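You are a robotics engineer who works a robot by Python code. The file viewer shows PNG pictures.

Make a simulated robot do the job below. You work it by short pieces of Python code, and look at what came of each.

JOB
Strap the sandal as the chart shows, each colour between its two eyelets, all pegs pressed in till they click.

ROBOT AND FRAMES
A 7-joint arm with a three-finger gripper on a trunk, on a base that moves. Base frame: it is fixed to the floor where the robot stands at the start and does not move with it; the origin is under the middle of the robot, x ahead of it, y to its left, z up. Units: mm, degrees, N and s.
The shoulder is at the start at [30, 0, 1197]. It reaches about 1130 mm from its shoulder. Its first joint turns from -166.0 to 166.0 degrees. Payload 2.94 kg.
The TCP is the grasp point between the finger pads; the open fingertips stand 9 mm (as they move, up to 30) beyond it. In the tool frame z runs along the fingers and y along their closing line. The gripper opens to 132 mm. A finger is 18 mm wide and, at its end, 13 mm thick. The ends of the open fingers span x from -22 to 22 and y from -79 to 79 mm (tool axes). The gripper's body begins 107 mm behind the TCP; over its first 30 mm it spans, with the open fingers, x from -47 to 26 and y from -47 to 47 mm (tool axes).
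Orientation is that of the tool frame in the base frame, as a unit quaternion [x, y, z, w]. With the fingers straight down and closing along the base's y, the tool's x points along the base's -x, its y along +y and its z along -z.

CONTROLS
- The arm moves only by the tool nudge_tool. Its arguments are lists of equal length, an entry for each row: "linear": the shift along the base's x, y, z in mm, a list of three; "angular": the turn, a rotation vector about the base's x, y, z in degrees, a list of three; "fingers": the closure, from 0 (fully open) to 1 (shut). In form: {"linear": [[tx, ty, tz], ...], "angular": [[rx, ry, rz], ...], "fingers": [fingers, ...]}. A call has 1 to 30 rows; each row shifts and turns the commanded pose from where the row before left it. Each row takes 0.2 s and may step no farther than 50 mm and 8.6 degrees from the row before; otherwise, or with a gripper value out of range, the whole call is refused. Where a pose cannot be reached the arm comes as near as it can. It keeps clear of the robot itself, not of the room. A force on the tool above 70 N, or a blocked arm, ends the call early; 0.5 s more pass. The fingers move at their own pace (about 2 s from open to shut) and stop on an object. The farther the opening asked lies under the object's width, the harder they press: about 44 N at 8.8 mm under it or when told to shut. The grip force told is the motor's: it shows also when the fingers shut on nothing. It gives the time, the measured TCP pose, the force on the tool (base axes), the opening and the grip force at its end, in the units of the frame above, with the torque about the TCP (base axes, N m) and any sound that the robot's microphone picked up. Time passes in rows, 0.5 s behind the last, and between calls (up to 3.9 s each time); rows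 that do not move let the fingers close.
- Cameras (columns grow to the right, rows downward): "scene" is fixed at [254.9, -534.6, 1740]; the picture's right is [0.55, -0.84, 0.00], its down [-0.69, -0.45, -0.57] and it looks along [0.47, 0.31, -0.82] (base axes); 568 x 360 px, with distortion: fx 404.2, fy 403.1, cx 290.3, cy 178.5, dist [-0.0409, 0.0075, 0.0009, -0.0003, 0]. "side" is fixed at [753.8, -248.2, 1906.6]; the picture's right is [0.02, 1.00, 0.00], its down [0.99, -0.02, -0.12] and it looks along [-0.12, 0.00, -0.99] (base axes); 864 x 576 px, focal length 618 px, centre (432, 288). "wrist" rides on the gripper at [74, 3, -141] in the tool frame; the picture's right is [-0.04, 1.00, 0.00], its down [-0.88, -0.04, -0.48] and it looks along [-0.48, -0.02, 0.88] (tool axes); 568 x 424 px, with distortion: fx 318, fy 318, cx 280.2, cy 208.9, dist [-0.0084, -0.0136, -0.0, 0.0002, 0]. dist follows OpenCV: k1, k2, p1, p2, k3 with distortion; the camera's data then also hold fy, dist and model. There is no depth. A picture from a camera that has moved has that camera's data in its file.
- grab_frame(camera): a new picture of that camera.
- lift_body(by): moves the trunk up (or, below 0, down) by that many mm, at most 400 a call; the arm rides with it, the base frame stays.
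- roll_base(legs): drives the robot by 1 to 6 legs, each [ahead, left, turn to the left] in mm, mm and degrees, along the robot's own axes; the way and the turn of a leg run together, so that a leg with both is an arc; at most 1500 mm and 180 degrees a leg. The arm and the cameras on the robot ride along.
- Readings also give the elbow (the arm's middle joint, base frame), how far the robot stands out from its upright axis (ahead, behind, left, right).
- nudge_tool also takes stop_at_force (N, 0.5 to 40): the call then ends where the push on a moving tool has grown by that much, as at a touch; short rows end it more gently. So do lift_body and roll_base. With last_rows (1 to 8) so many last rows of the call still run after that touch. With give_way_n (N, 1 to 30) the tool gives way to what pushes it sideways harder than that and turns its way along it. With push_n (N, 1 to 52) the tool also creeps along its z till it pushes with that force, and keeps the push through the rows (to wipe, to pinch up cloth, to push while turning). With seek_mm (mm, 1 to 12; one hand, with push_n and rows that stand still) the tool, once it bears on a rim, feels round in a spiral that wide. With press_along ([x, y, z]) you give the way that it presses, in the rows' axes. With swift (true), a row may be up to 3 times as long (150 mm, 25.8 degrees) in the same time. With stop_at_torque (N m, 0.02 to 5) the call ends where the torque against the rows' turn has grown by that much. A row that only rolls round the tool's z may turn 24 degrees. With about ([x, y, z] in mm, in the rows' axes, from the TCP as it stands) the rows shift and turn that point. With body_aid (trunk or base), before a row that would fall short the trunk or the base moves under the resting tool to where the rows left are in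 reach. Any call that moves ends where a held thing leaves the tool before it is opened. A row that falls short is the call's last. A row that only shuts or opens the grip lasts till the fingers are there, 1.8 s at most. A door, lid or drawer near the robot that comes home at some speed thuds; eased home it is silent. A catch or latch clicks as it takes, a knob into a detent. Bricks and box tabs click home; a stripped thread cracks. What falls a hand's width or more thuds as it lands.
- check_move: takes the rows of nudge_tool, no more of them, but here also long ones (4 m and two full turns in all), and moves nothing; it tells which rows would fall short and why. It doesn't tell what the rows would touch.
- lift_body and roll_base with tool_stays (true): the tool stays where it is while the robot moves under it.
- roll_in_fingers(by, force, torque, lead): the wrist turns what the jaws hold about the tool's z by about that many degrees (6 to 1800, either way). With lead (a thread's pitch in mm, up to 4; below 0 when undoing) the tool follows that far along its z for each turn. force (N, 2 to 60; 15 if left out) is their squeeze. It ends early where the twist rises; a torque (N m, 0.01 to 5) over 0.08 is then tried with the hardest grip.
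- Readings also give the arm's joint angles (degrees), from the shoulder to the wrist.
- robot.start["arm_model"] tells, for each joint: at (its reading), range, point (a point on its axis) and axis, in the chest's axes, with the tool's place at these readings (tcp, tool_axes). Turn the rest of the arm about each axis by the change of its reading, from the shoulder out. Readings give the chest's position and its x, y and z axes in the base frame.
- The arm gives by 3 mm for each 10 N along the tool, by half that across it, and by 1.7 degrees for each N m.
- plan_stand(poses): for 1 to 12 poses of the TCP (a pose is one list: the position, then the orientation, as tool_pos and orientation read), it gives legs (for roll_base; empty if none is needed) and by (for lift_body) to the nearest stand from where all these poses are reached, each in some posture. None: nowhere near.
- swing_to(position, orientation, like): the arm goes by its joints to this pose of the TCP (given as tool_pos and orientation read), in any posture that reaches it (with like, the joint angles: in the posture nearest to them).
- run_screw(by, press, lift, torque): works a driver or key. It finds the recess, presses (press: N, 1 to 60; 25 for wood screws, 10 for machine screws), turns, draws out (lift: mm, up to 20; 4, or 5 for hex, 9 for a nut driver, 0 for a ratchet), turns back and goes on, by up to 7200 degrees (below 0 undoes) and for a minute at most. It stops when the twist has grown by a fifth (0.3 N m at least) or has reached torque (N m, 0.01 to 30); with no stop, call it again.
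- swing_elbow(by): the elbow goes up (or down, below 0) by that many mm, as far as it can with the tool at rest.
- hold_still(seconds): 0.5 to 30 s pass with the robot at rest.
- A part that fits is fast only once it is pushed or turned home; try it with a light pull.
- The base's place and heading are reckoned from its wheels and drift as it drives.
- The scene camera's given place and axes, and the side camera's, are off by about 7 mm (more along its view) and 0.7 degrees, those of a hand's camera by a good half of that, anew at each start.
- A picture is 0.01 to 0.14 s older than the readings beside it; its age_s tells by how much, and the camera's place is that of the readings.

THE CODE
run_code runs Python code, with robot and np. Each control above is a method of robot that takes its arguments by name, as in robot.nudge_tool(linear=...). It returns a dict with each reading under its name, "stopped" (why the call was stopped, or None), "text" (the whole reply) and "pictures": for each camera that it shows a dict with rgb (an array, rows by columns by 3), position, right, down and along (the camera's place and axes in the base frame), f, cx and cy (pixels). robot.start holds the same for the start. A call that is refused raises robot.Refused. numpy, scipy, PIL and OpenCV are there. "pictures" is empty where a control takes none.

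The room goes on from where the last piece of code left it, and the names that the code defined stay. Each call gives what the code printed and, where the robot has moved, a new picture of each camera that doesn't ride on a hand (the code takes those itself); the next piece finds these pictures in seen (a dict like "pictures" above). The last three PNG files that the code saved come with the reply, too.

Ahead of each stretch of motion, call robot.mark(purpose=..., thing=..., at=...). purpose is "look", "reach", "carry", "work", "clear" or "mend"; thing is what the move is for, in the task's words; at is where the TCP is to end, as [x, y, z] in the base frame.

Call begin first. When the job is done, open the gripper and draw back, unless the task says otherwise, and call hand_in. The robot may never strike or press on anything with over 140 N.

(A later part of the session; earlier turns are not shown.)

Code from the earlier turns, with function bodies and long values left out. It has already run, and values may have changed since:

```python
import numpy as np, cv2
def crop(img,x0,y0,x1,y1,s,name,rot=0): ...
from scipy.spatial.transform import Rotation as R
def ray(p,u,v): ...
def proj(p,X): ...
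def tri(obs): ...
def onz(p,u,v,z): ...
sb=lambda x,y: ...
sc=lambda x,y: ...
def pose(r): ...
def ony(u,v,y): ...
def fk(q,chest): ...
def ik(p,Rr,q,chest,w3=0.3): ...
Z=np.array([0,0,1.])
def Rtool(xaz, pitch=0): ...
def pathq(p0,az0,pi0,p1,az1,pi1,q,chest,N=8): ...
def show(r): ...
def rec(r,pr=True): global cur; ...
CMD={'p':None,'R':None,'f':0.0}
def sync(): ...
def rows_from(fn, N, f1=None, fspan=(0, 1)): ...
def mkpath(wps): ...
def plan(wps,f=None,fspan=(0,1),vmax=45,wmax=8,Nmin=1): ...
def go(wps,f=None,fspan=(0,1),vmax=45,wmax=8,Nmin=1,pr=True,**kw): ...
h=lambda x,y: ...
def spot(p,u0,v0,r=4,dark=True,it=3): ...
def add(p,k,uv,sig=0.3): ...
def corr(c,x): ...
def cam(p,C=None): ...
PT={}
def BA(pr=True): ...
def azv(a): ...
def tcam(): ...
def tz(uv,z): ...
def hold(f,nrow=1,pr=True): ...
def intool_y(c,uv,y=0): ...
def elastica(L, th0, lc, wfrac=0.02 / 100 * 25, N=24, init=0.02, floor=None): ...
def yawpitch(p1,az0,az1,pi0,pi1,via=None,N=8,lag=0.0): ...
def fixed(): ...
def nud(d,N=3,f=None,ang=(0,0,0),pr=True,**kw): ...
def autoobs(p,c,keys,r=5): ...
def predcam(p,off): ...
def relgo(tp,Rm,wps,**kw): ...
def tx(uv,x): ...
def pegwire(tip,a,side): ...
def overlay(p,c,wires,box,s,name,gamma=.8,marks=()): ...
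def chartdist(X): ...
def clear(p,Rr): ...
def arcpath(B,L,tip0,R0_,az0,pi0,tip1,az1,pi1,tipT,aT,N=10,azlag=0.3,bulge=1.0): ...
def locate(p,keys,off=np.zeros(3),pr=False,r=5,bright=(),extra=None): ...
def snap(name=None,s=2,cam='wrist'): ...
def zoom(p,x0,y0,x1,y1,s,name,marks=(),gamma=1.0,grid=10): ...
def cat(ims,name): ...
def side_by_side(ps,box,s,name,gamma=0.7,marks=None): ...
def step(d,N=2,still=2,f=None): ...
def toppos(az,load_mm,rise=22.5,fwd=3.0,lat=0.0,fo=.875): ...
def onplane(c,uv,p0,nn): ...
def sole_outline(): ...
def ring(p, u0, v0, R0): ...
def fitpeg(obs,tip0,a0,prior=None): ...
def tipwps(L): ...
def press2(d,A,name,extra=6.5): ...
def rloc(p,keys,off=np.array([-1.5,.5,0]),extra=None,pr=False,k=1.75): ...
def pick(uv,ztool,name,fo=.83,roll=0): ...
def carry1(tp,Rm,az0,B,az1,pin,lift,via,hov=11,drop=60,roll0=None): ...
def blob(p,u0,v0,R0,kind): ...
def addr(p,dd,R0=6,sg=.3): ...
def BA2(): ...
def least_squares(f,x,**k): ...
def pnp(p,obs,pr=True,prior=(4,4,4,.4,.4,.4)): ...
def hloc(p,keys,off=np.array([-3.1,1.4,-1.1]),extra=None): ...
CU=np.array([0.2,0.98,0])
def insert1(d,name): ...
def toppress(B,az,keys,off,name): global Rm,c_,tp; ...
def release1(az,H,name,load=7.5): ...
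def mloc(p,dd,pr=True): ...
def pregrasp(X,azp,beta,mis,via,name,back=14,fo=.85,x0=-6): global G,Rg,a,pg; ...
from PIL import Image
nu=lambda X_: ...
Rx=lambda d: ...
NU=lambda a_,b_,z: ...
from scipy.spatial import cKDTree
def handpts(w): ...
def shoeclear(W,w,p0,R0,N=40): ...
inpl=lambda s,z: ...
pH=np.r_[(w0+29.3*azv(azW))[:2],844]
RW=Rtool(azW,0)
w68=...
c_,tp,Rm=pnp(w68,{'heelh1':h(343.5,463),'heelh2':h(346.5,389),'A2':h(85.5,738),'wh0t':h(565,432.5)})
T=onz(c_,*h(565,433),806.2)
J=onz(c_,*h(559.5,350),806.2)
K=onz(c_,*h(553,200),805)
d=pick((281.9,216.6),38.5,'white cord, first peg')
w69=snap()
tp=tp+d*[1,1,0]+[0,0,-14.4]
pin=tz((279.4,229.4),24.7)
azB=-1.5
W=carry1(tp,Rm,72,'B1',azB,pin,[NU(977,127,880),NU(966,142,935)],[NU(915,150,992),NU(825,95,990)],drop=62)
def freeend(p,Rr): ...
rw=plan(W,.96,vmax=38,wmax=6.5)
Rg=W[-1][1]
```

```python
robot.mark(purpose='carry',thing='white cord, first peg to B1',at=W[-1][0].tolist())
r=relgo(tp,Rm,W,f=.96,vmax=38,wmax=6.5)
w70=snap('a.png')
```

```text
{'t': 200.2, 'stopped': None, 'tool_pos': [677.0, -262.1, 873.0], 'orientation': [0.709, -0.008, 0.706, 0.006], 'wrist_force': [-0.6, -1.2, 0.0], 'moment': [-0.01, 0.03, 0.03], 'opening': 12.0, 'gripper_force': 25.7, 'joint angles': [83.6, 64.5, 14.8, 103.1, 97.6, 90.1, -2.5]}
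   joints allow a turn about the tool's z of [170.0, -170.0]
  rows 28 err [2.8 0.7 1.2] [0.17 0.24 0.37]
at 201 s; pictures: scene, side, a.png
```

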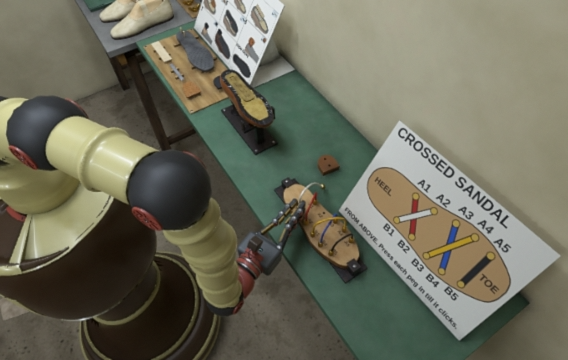

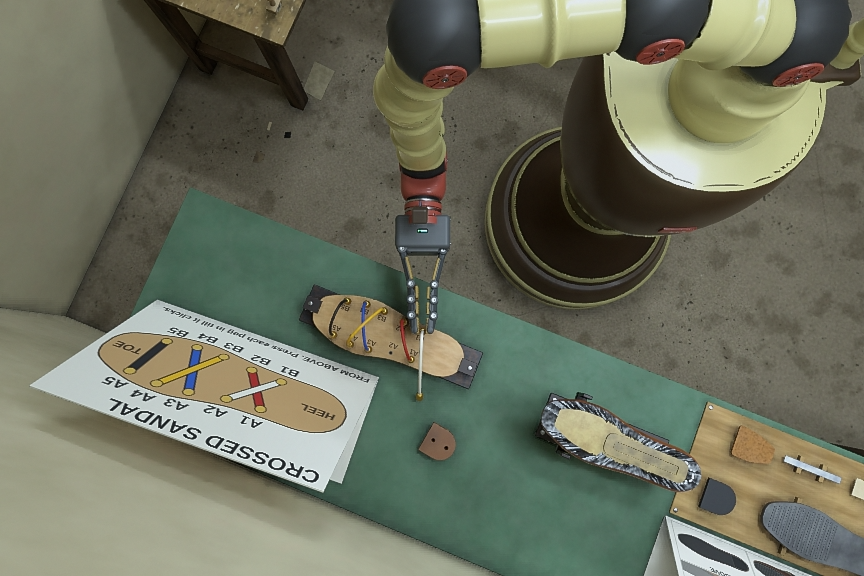

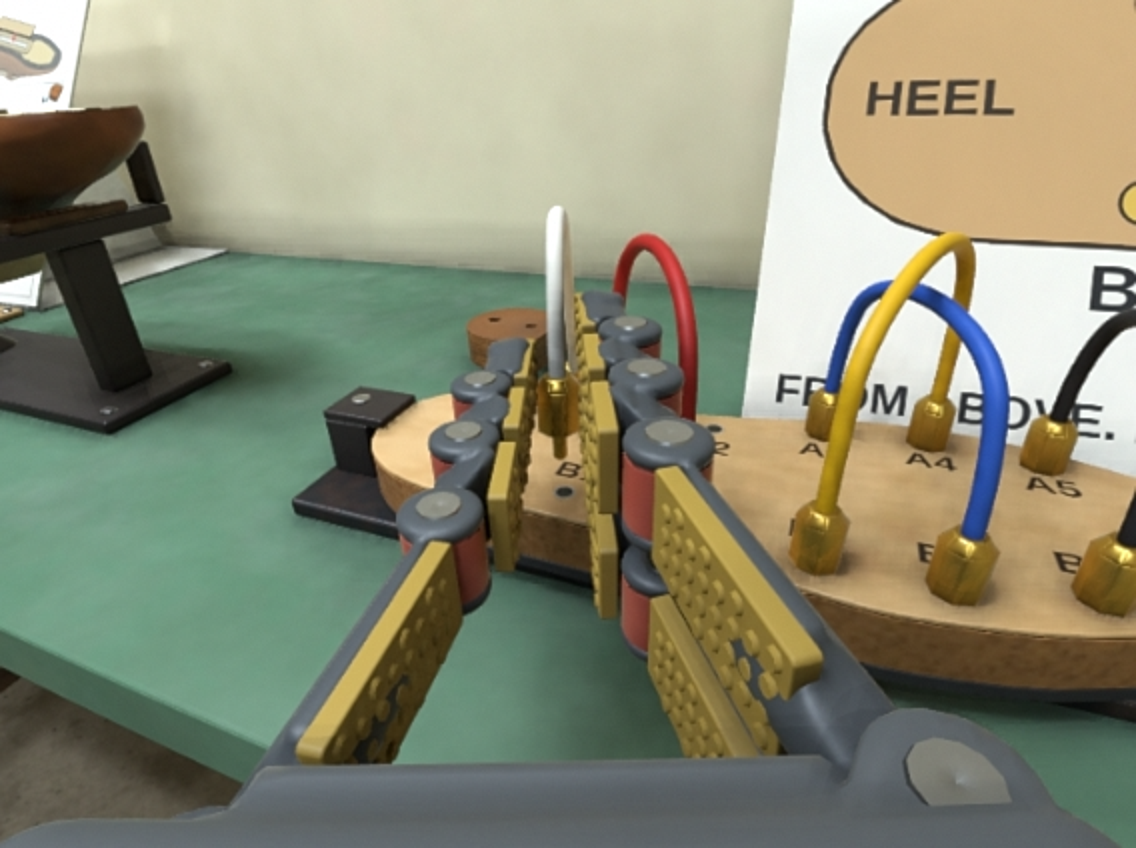

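```python
c_,tp,Rm=mloc(w70,{'B1':(564,492),'A2':(714,428),'heelh1':(531,326),'heelh2':(493,320),'bH':(360,398.5)})
print(tp,W[-1][0],(c_['position']-cam(w70)['position']).round(1))
d=PT['B1']-(tp+Rm.apply(pin));print('d',d,'B1 in tool',Rm.inv().apply(PT['B1']-tp))
i1=zoom(w70,255,185,305,255,10,None,proj(c_,[PT['B1'],PT['B1']+[0,0,-d[2]],tp+Rm.apply(pin)]),.7)
overlay(w70,c_,sum([pegwire(PT[k]-[0,0,11],[0,0,-1],[0,1,0]) for k in('A3','A4','A5','B3','B4','B5')],[]),(385,180,568,320),6,'a.png')
cat([i1,Image.open('a.png').copy()],'a.png')
```

```text
pnp [-3.97  1.47 -1.18 -0.45 -0.01 -0.26] sd [0.66 0.73 0.88] res {'B1': 0.1, 'A2': 0.1, 'heelh1': 0.1, 'heelh2': 0.0, 'bH': 0.5}
[ 674.9498006  -261.66113349  872.60212989] [ 674.23295084 -262.82079061  871.79339545] [-4.   1.5 -1.2]
d [ -0.56401262  -1.00804995 -11.68124477] B1 in tool [-40.85410609   0.49033937  24.22257603]
at 201 s; pictures: a.png
```

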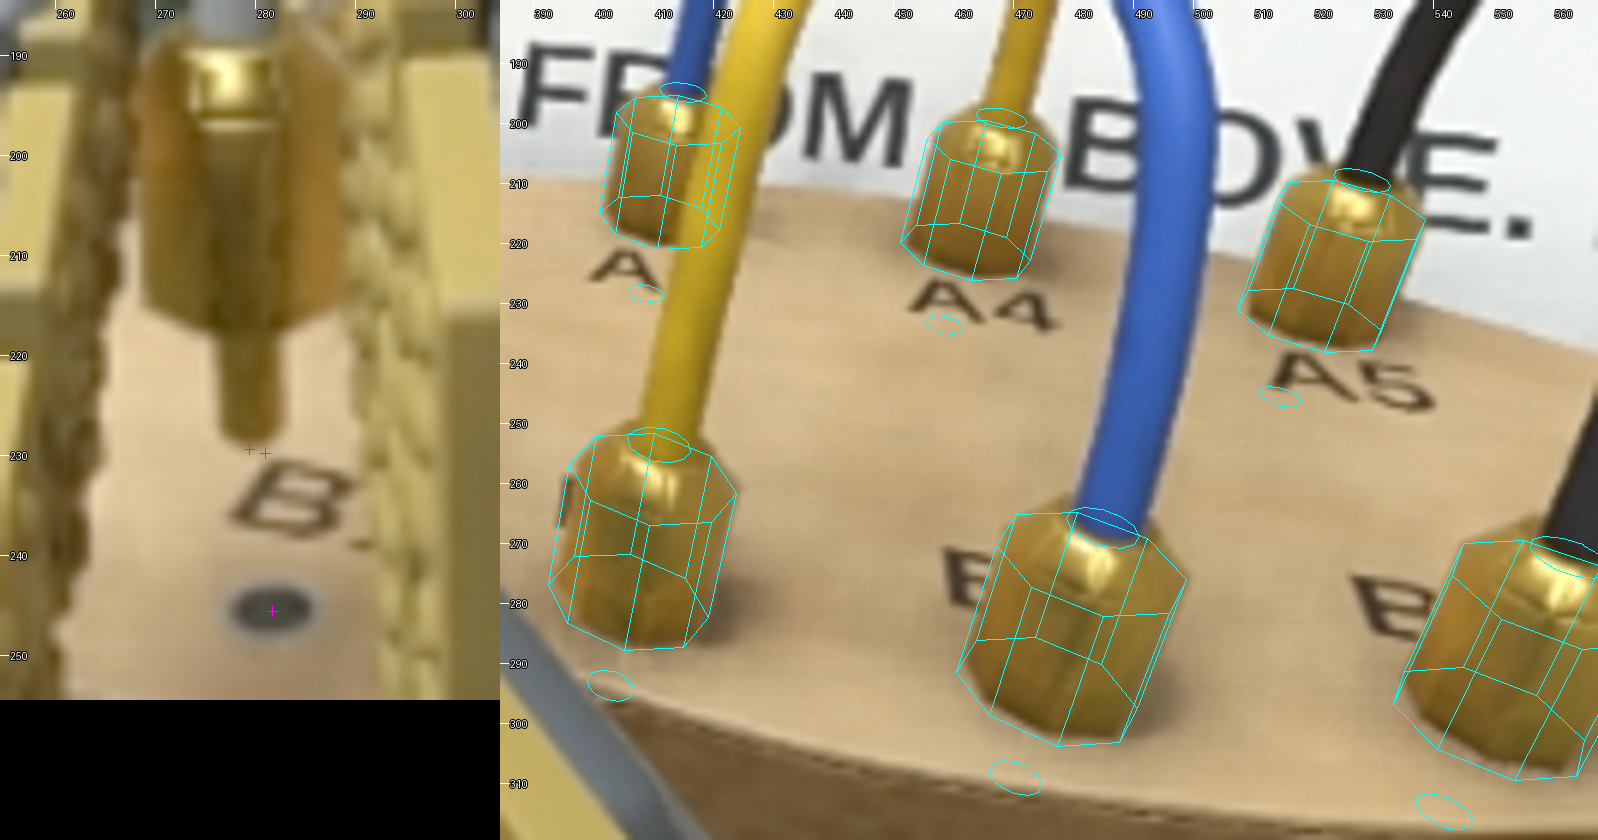

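```python
r=insert1(np.array([-0.4,-1.0,-11.6]),'white cord, peg into B1')
w71=snap('a.png')
zoom(w71,250,175,310,250,10,'b.png',gamma=.7)
```

```text
{'t': 202.8, 'stopped': None, 'tool_pos': [677.3, -263.7, 854.2], 'orientation': [0.704, -0.007, 0.71, 0.006], 'wrist_force': [-1.7, 1.1, 10.7], 'moment': [0.03, -0.19, 0.03], 'opening': 12.4, 'gripper_force': 26.7, 'joint angles': [83.5, 67.5, 15.0, 100.3, 97.6, 90.8, -2.9]}
   joints allow a turn about the tool's z of [170.0, -170.0]
at 203 s; pictures: scene, side, a.png, b.png
```

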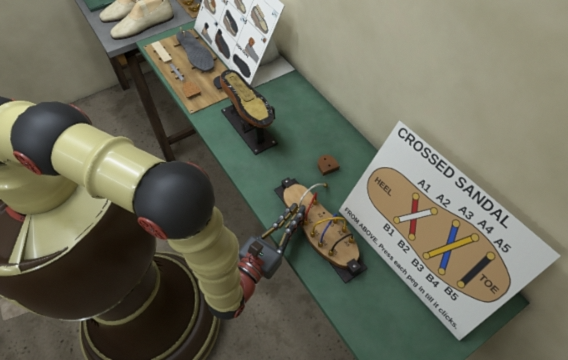

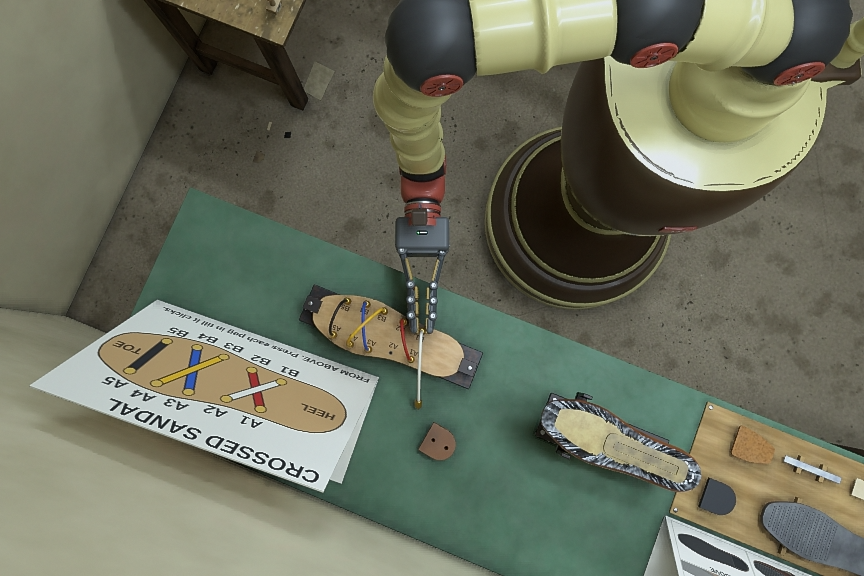

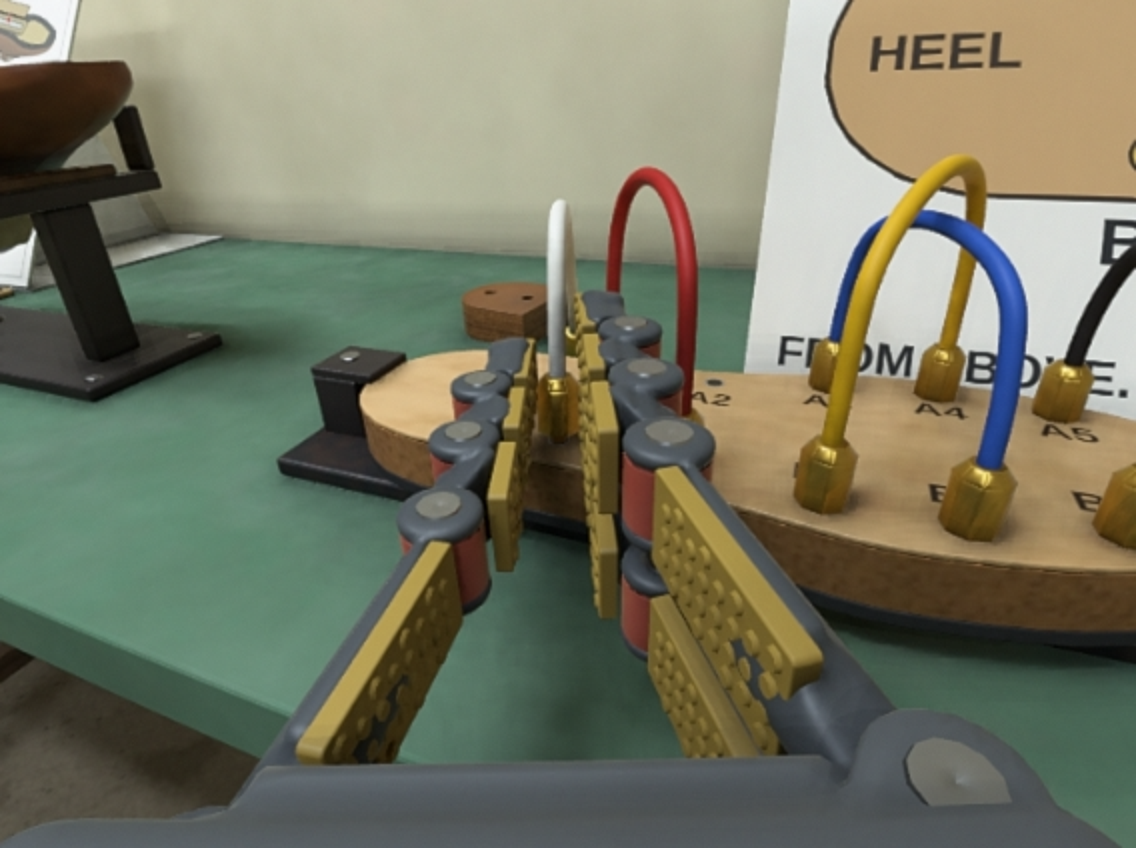

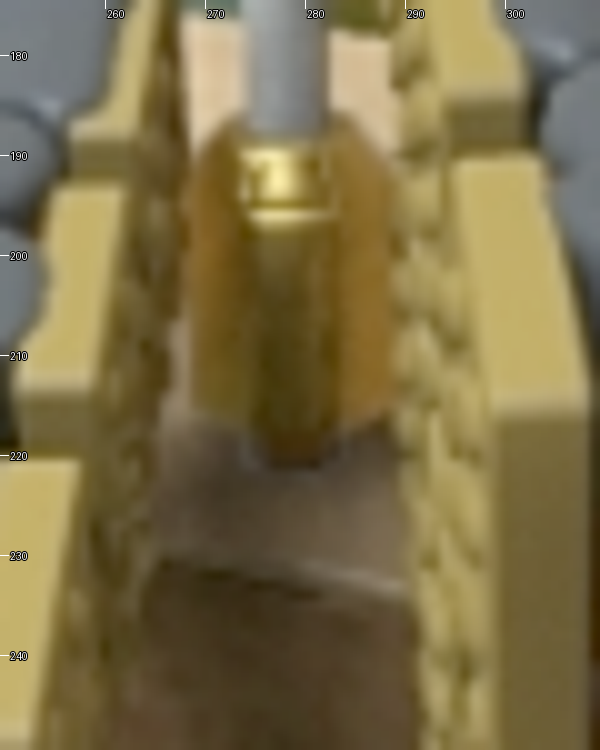

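```python
tp=tp+[-0.4,-1,-18.6]
robot.mark(purpose='reach',thing='white cord, top of the peg in B1',at=(tp+3*azv(azB)+[0,0,22.5]).tolist())
toppos(azB,4.3,fwd=3.0,lat=-0.5)
w72=snap('a.png')
```

```text
{'t': 205.4, 'stopped': None, 'tool_pos': [678.7, -262.0, 877.3], 'orientation': [0.709, -0.009, 0.705, 0.006], 'wrist_force': [0.0, -0.7, 0.4], 'moment': [-0.01, 0.02, 0.01], 'opening': 6.4, 'gripper_force': 0.4, 'joint angles': [83.2, 63.8, 15.2, 103.3, 98.0, 90.0, -2.1]}
   joints allow a turn about the tool's z of [170.0, -170.0]
at 205 s; pictures: scene, side, a.png
```

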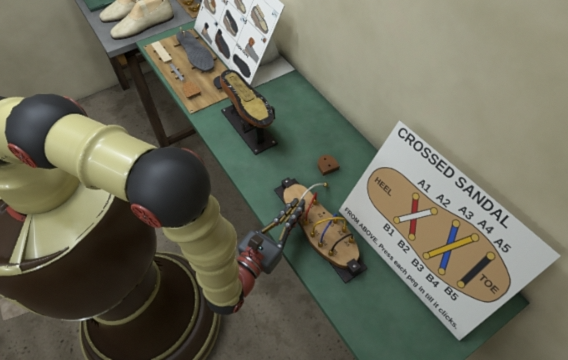

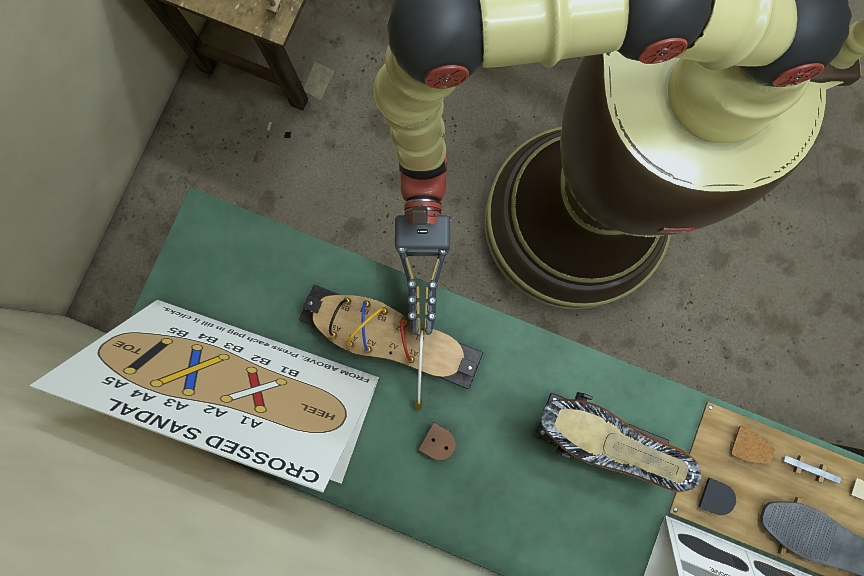

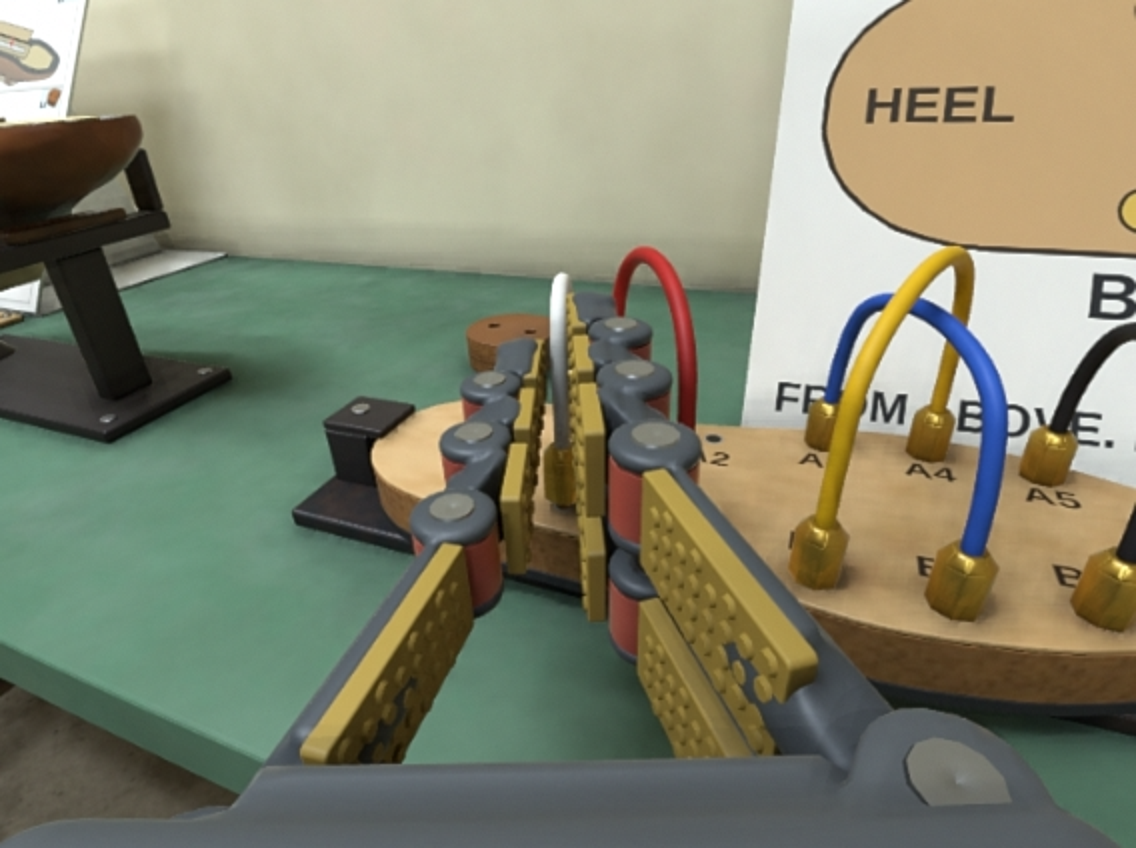

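```python
c_,tp,Rm=mloc(w72,{'A2':(713,438),'heelh1':(530.5,331.5),'heelh2':(493,325.5),'bH':(360,409)})
b=Rm.inv().apply(PT['B1']-tp);print('B1 in tool',b)
ims=[zoom(w72,255,195,305,270,10,None,proj(c_,[PT['B1']+[0,0,k] for k in(0,5,22)]),.7)]
if abs(b[1]+0.2)<1.8 and -48.5<b[0]<-44 and 19<b[2]<25.5:
    gap=-b[0]-44;sd_=azv(azB+90)*(0.0-b[1])*0.5
    lin=[(sd_+[0,0,-gap-1]).tolist()]+[(0.5*CU+[0,0,-4.1]).tolist()]*3+[[0,0,0]]*2
    robot.mark(purpose='work',thing='white cord, press peg home in B1',at=(tp+[0,0,-gap-5]).tolist())
    r=rec(robot.nudge_tool(linear=lin,angular=[[0,0,0]]*len(lin),fingers=[.955]*len(lin)))
    w73=snap()
    ims.append(zoom(w73,255,195,305,270,10,None,(),.7))
cat(ims,'b.png')
```

```text
pnp [-0.56 -0.32 -2.07 -0.08  0.07 -0.2 ] sd [0.95 1.27 1.15] res {'A2': 0.0, 'heelh1': 0.2, 'heelh2': 0.2, 'bH': 0.1}
B1 in tool [-43.72531972  -0.03876295  21.56927399]
at 205 s; pictures: b.png
```

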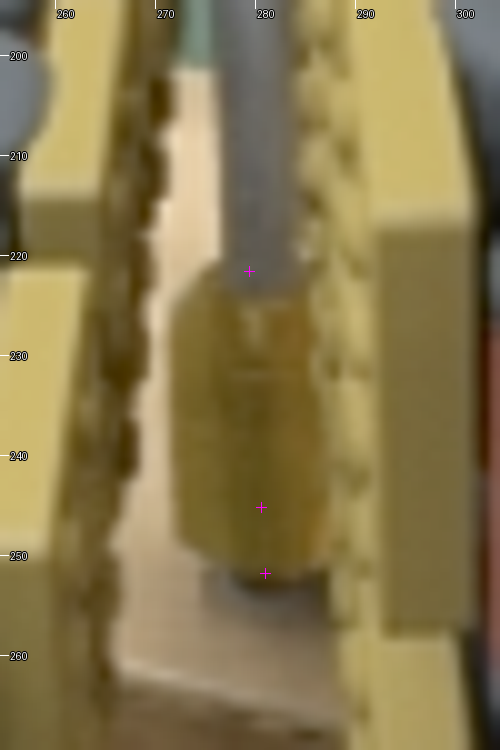

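```python
sd_=azv(azB+90)*(-0.3)
lin=[(sd_+[0,0,-1.5]).tolist()]+[(0.5*CU+[0,0,-4.0]).tolist()]*3+[[0,0,0]]*2
robot.mark(purpose='work',thing='white cord, press peg home in B1',at=(tp+[0,0,-5]).tolist())
r=rec(robot.nudge_tool(linear=lin,angular=[[0,0,0]]*len(lin),fingers=[.955]*len(lin)))
w73=snap()
zoom(w73,255,195,305,270,10,'a.png',(),.7)
```

```text
{'t': 206.7, 'stopped': None, 'tool_pos': [678.7, -263.6, 870.6], 'orientation': [0.702, -0.006, 0.712, 0.009], 'wrist_force': [-0.3, 0.5, 18.7], 'moment': [-0.07, -0.42, -0.02], 'opening': 6.4, 'gripper_force': 0.1, 'joint angles': [83.3, 65.6, 15.3, 101.5, 98.0, 91.2, -2.6]}
   mean force [-1.4, 0.13, 18.57]
   joints allow a turn about the tool's z of [170.0, -170.0]
   heard snap
at 207 s; pictures: scene, side, a.png
```

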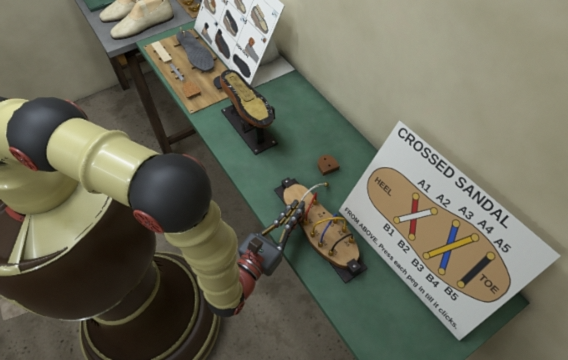

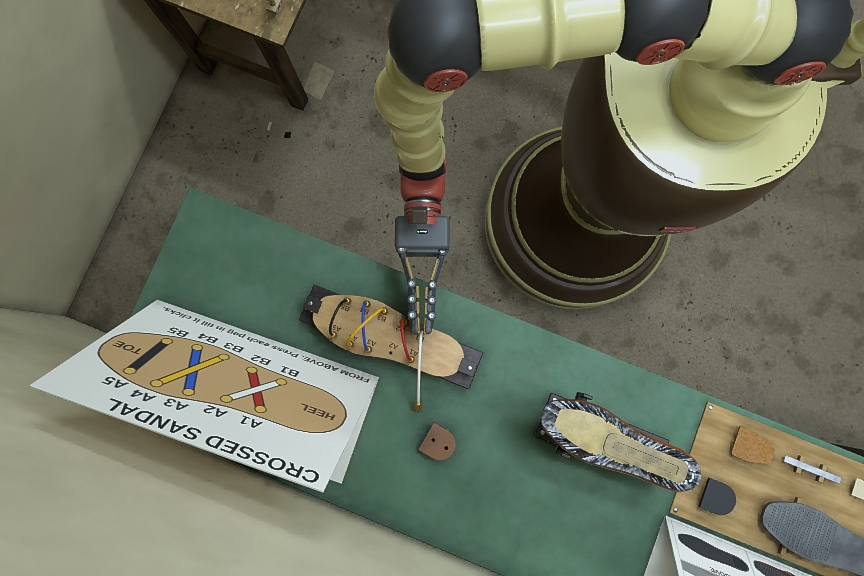

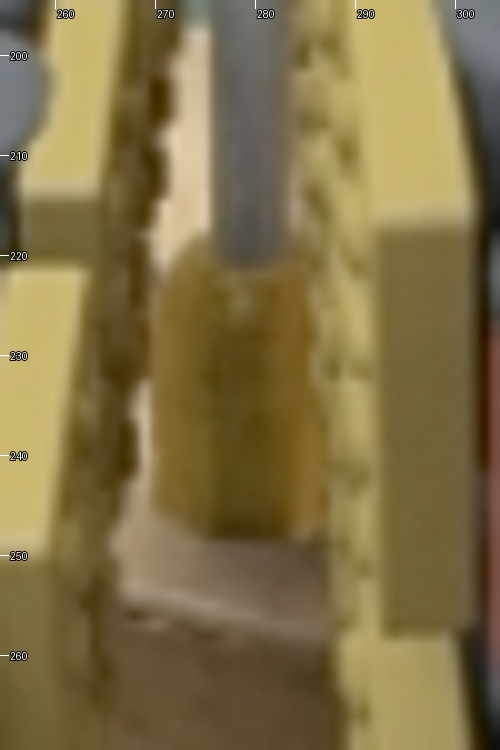

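```python
f_=azv(azB);H=66
robot.mark(purpose='reach',thing='white cord, second peg',at=(tp+4*f_+[0,0,H-5]).tolist())
lin=[(-.75*CU+[0,0,4.3]).tolist(),(-.75*CU+[0,0,4.3]).tolist(),[0,0,H*.17],[0,0,H*.33],(1*f_+[0,0,H*.32]).tolist(),(3*f_+[0,0,H*.18]).tolist()]
r=rec(robot.nudge_tool(linear=lin,angular=[[0,0,0]]*6,fingers=[.955,.9,.885,.885,.885,.86]));CMD['f']=.86
w74=snap('a.png');sd=snap(cam='side');sn=snap(cam='scene')
cat([zoom(sd,395,370,445,425,12,None,gamma=.8),zoom(sn,305,168,345,208,14,None,gamma=.7)],'b.png')
```

```text
{'t': 208.4, 'stopped': None, 'tool_pos': [683.2, -263.8, 936.4], 'orientation': [0.709, -0.01, 0.705, 0.005], 'wrist_force': [0.4, 0.1, 0.1], 'moment': [0.01, 0.03, 0.05], 'opening': 18.3, 'gripper_force': 0.1, 'joint angles': [82.8, 55.8, 15.2, 108.7, 98.6, 89.7, 0.5]}
   joints allow a turn about the tool's z of [170.0, -170.0]
at 208 s; pictures: scene, side, a.png, b.png
```

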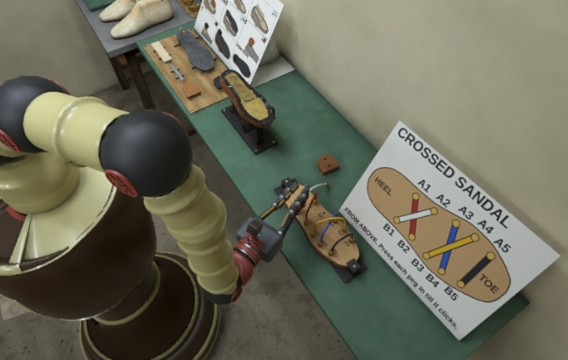

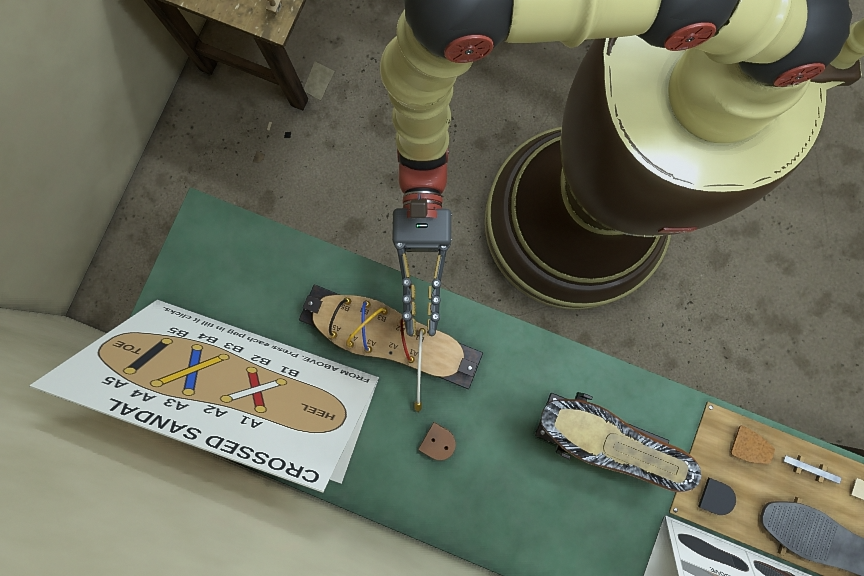

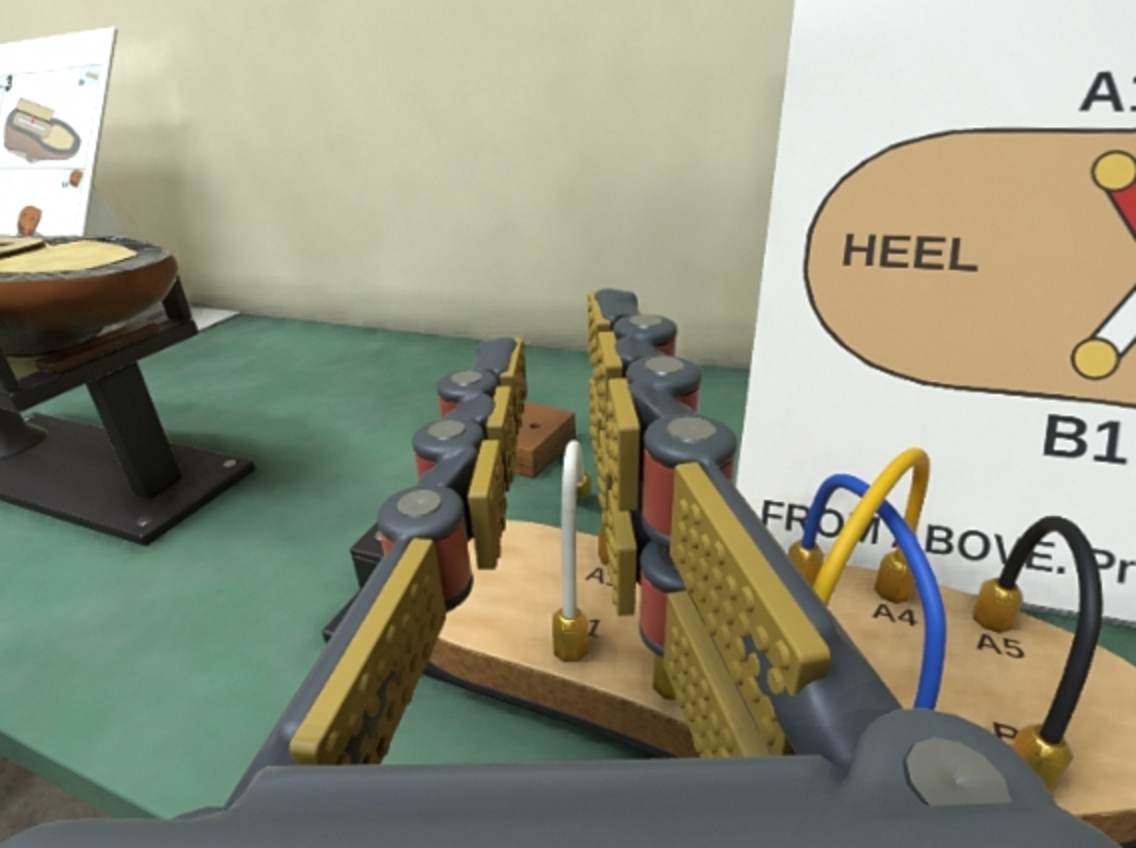

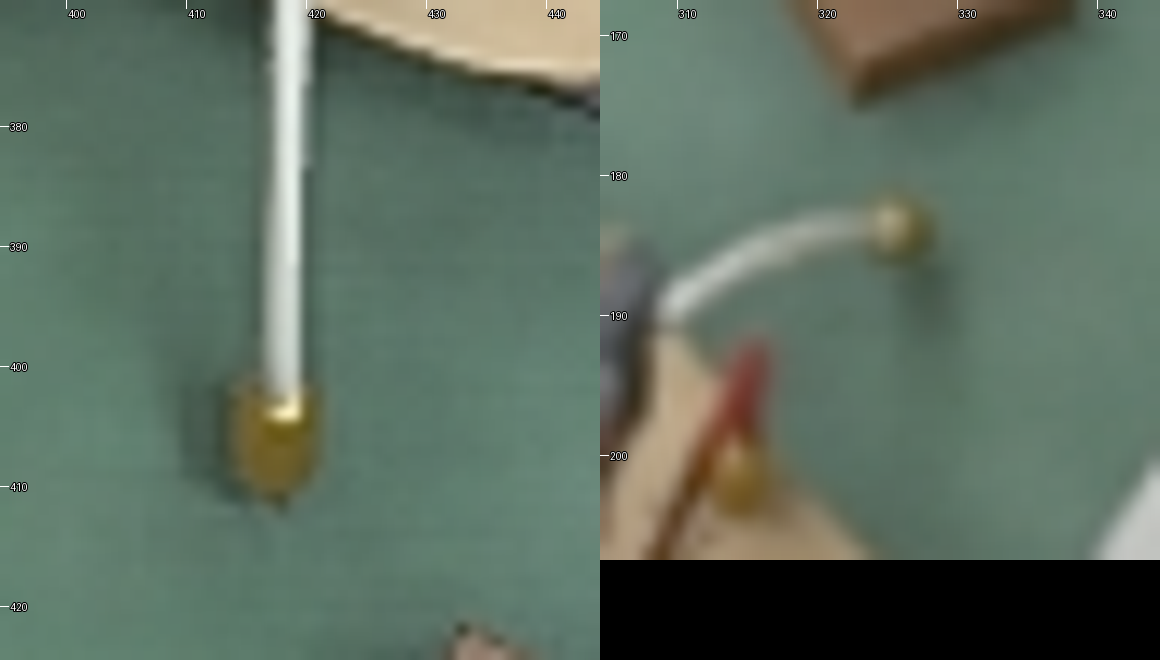

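```python
cs,cn=cam(sd),cam(sn)
PT['B1top']=PT['B1']+[0,0,17];PT['A5top']=PT['A5']+[0,0,17]
c_,tp,Rm=pnp(w74,{'cA1':blob(w74,*h(1114,171),25,'dot'),'cB1':blob(w74,*h(1095,358),25,'dot'),'heelh1':spot(w74,*h(534,426),r=3),'B1top':h(569.5,613)})
print(tp)
X,e=tri([(cs,417.5,405.7),(cn,325.8,183.9)]);print(X,e,np.degrees(np.arctan2(*(X-PT['B1'])[1::-1])),np.linalg.norm((X-PT['B1'])[:2]),proj(c_,X))
azp=-3.5;a0=np.sin(np.radians(32))*azv(azp)-np.cos(np.radians(32))*Z
obsW=[(cs,28,np.array([418.0,402.8]),.5),(cs,18.3,np.array([417.5,405.7]),.5),(cs,0.8,np.array([417.4,411]),.5),(cn,18.3,np.array([325.8,183.9]),.5)]
tipE,aE=fitpeg(obsW,X+18.3*a0,a0,prior=(32,8,-3.5,2))
overlay(w74,c_,pegwire(tipE,aE,azv(86)),(272,212,307,257),16,'a.png');i1=Image.open('a.png').copy()
overlay(sd,cs,pegwire(tipE,aE,azv(86)),(405,392,431,420),24,'a.png');i2=Image.open('a.png').copy()
cat([i1,i2],'a.png')
c70=mloc(w70,{'B1':(564,492),'A2':(714,428),'heelh1':(531,326),'heelh2':(493,320),'bH':(360,398.5)},pr=False)[0]
def arch(P,Q,H):
    t=np.linspace(0,np.pi,60);s=(1-np.cos(t))/2;hh=np.sin(t)**.62
    return P+np.outer(s,Q-P)+np.outer(17+H*hh,Z)
RED=arch(PT['B2'],PT['A1'],56)
zoom(w70,295,105,365,225,7,'b.png',proj(c70,RED[::3]),.8)
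```

```text
pnp [-3.03  1.26 -2.35 -0.19  0.22 -0.27] sd [0.89 1.23 1.48] res {'cA1': 0.0, 'cB1': 0.1, 'heelh1': 0.5, 'B1top': 0.3}
[ 680.66006288 -262.34649125  936.2972875 ]
[ 826.15202095 -273.18367555  813.92790985] [0.5309341364569785, 0.5309341364571109] -4.579968322363652 127.62262875267504 [[290.03863132 241.50688565]]
tip [ 836.8 -274.   798.7] beta 34.7 az -4.0 sd [0.8 0.6 2.8] [2.7 1.8] res [-0.5 -0.1  0.4  0.   0.4 -0.1  0.6  0.   0.3 -0.3]
at 208 s; pictures: a.png, b.png
```

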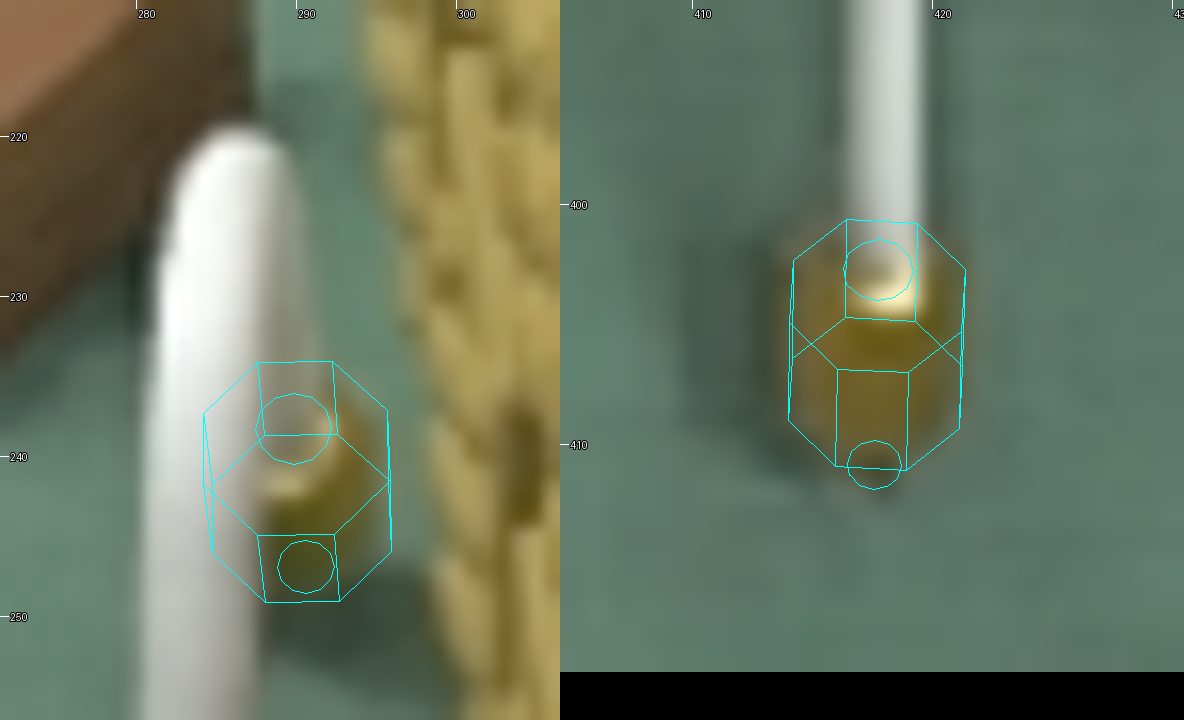

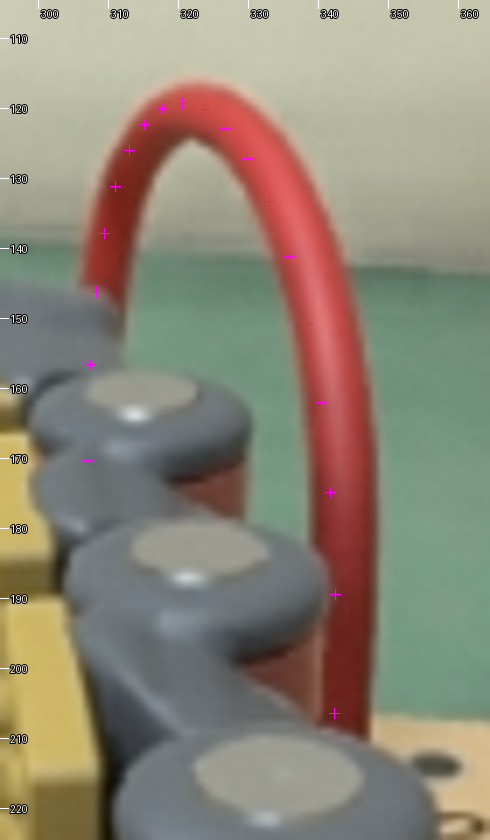

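```python
tipE=np.array([836.5,-273.9,800.8]);azp=-4.3;beta=34.7;mis=5
aE=np.sin(np.radians(beta))*azv(azp)-np.cos(np.radians(beta))*Z
X=tipE-18.3*aE
def fingerpts(w):
    P=[]
    for z in np.arange(-107,30.1,2.5):
        yo=w/2+13 if z>4 else w/2+19 if z>-56 else np.interp(z,[-107,-56],[47,w/2+19]);yi=w/2 if z>-56 else np.interp(z,[-107,-56],[27,w/2])
        for y in np.linspace(yi,yo,5):
            P+=[(x,-y,z) for x in(-10,-5,0,5,10)]+[(x,y,z) for x in np.linspace(-23,23,12)]
    P+=[(x,y,-107) for x in np.arange(-47,27,4) for y in np.arange(-47,48,4)]
    P+=[(-47,y,z) for z in np.arange(-170,-107,4) for y in np.arange(-47,48,4)]
    return np.array(P,float)
def pathclear(W,w,p0,R0,OBS,N=30):
    CMD['p']=np.array(p0,float);CMD['R']=R0
    rw=plan(W,.85,Nmin=N);p=np.array(p0,float);Rr=R0;out=[];T_=cKDTree(fingerpts(w))
    for l,a_ in zip(rw['linear'],rw['angular']):
        p=p+l;Rr=R.from_rotvec(np.radians(a_))*Rr;out.append(round(float(T_.query(Rr.inv().apply(OBS-p))[0].min()-2.5)))
    return out
B1=PT['B1'];inpl=lambda s,z:np.r_[(B1+s*azv(azp))[:2],z]
via=[(inpl(40,944),Rtool(-3,68)),(inpl(88,905),Rtool(azp,42))]
G=X-2.5*aE;Rg=Rtool(azp,beta-mis);pg=G-Rg.apply([-6,0,40]);pf=G-Rg.apply([-6,0,26]);print(pg,(pg-B1)@azv(azp))
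pc=pathclear(via+[(pg,Rg),(pf,Rg)],20,tp,Rm,RED);print(pc)
CMD['p']=tp.copy();CMD['R']=Rm
rw=plan(via+[(pg,Rg)],.85);t=robot.check_move(**rw)['text'];print(len(rw['linear']),t)
if t.startswith('every') and min(pc)>=4:
    r=pregrasp(X,azp,beta,mis,via,'white cord, second peg',fo=.85)
    w75=snap('a.png')
```

```text
[ 810.12687464 -271.91699474  855.61860864] 111.5460933885129
[7, 8, 8, 9, 9, 10, 11, 13, 14, 15, 17, 19, 20, 20, 20, 20, 19, 18, 18, 18, 18, 18, 18, 17, 17, 16, 17, 18, 12, 7]
10 every row is in reach
tips: chart [107. 103.  79.  66.  68.  56.] n [875. 860. 896. 900. 859. 863.] z [822. 813. 828. 828. 806. 806.] (np.float64(57.0), np.float64(806.0))
{'t': 211.2, 'stopped': None, 'tool_pos': [813.2, -274.0, 855.9], 'orientation': [0.965, -0.034, 0.26, 0.002], 'wrist_force': [-0.7, -0.5, -1.1], 'moment': [0.02, 0.0, -0.01], 'opening': 19.1, 'gripper_force': 0.0, 'joint angles': [55.4, 47.8, 2.4, 107.2, 83.0, 23.8, 50.4]}
   joints allow a turn about the tool's z of [120.0, -270.0]
  rows 10 err [ 3.1 -2.1  0.3] [ 0.76 -0.49  0.47]
at 211 s; pictures: scene, side, a.png
```

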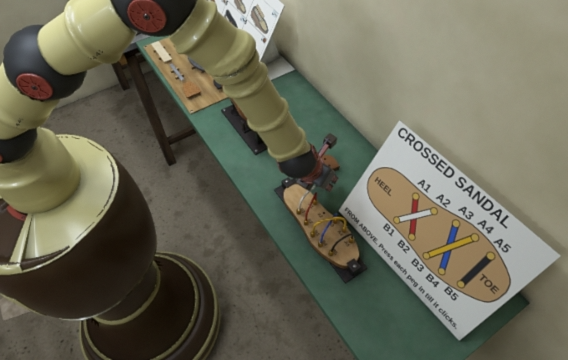

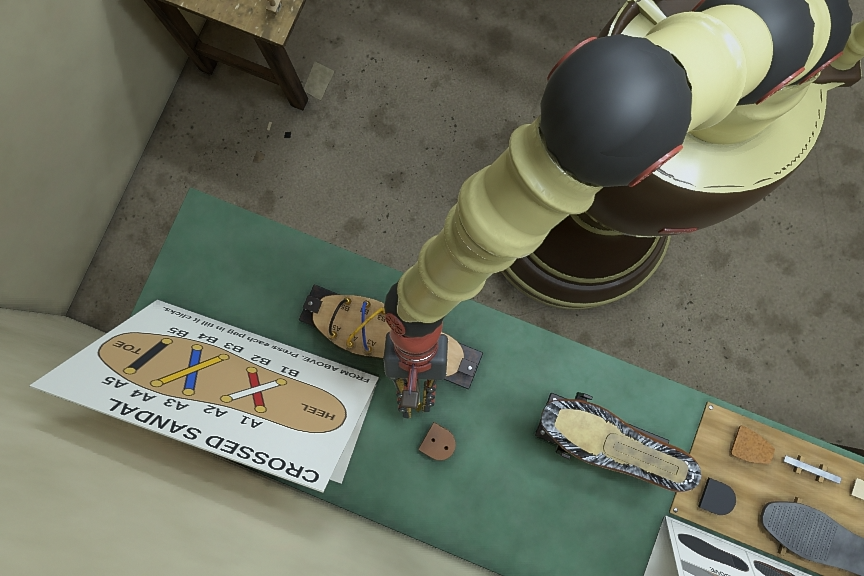

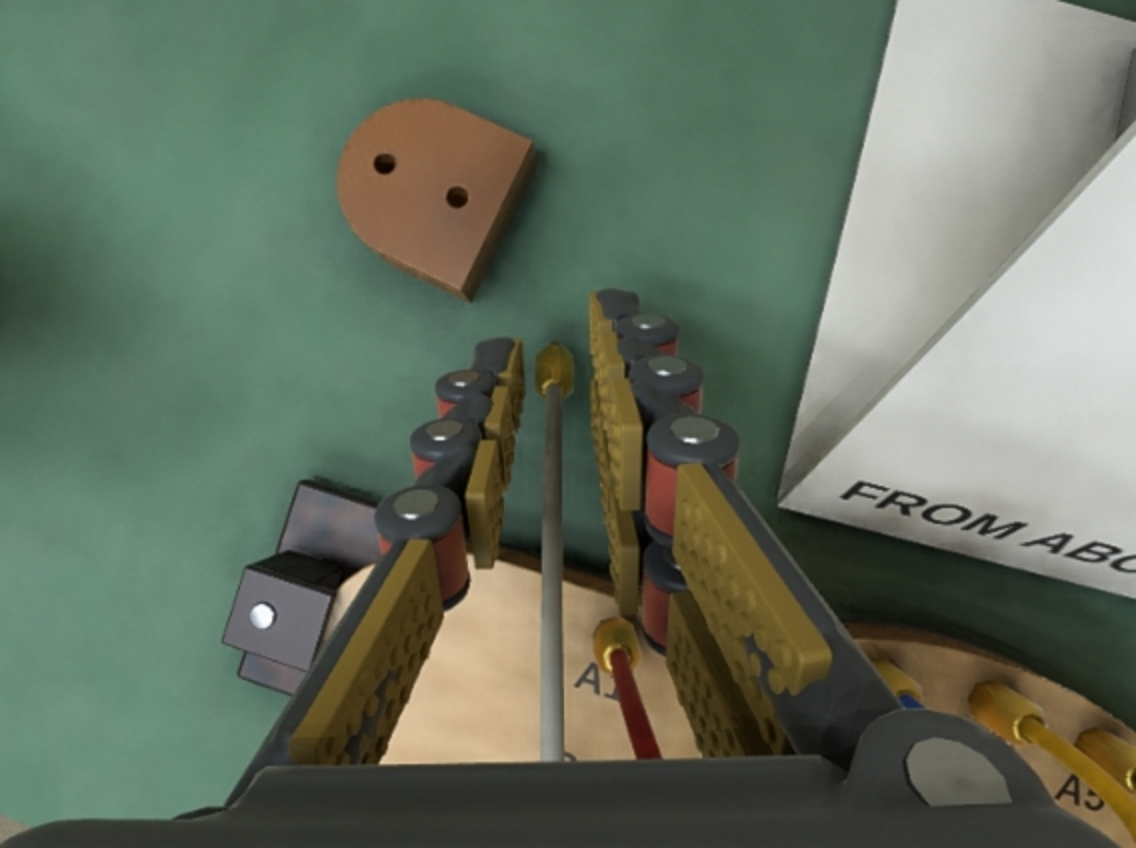

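```python
PT['A1top']=PT['A1']+[0,0,17];PT['A4top']=PT['A4']+[0,0,17]
c_,tp,Rm=pnp(w75,{'heelh1':h(457,196.5),'heelh2':h(384.5,163),'bH':h(262,615.5),'A1top':h(620,657),'A4top':h(1029,728)})
print(tp,pg,(Rm*Rg.inv()).as_rotvec(degrees=True))
print('tip',Rm.inv().apply(tipE-tp),'a',Rm.inv().apply(aE),'G',Rm.inv().apply(tipE-20.8*aE-tp))
overlay(w75,c_,pegwire(tipE,aE,azv(86)),(255,158,305,208),14,'a.png')
cat([Image.open('a.png').copy(),zoom(w75,255,158,305,208,14,None,gamma=.7)],'a.png')
```

```text
pnp [-4.32 -0.16  0.8  -0.47  0.14  0.07] sd [1.   1.06 0.35] res {'heelh1': 0.3, 'heelh2': 0.2, 'bH': 0.4, 'A1top': 0.7, 'A4top': 0.3}
[ 811.1685991  -273.60569077  857.35638308] [ 810.12687464 -271.91699474  855.61860864] [ 0.16709096 -0.32774905  0.53531939]
tip [-6.38959644 -1.18204248 61.62926893] a [0.08166383 0.00804627 0.99662745] G [-8.08820418 -1.34940499 40.89941796]
at 211 s; pictures: a.png
```

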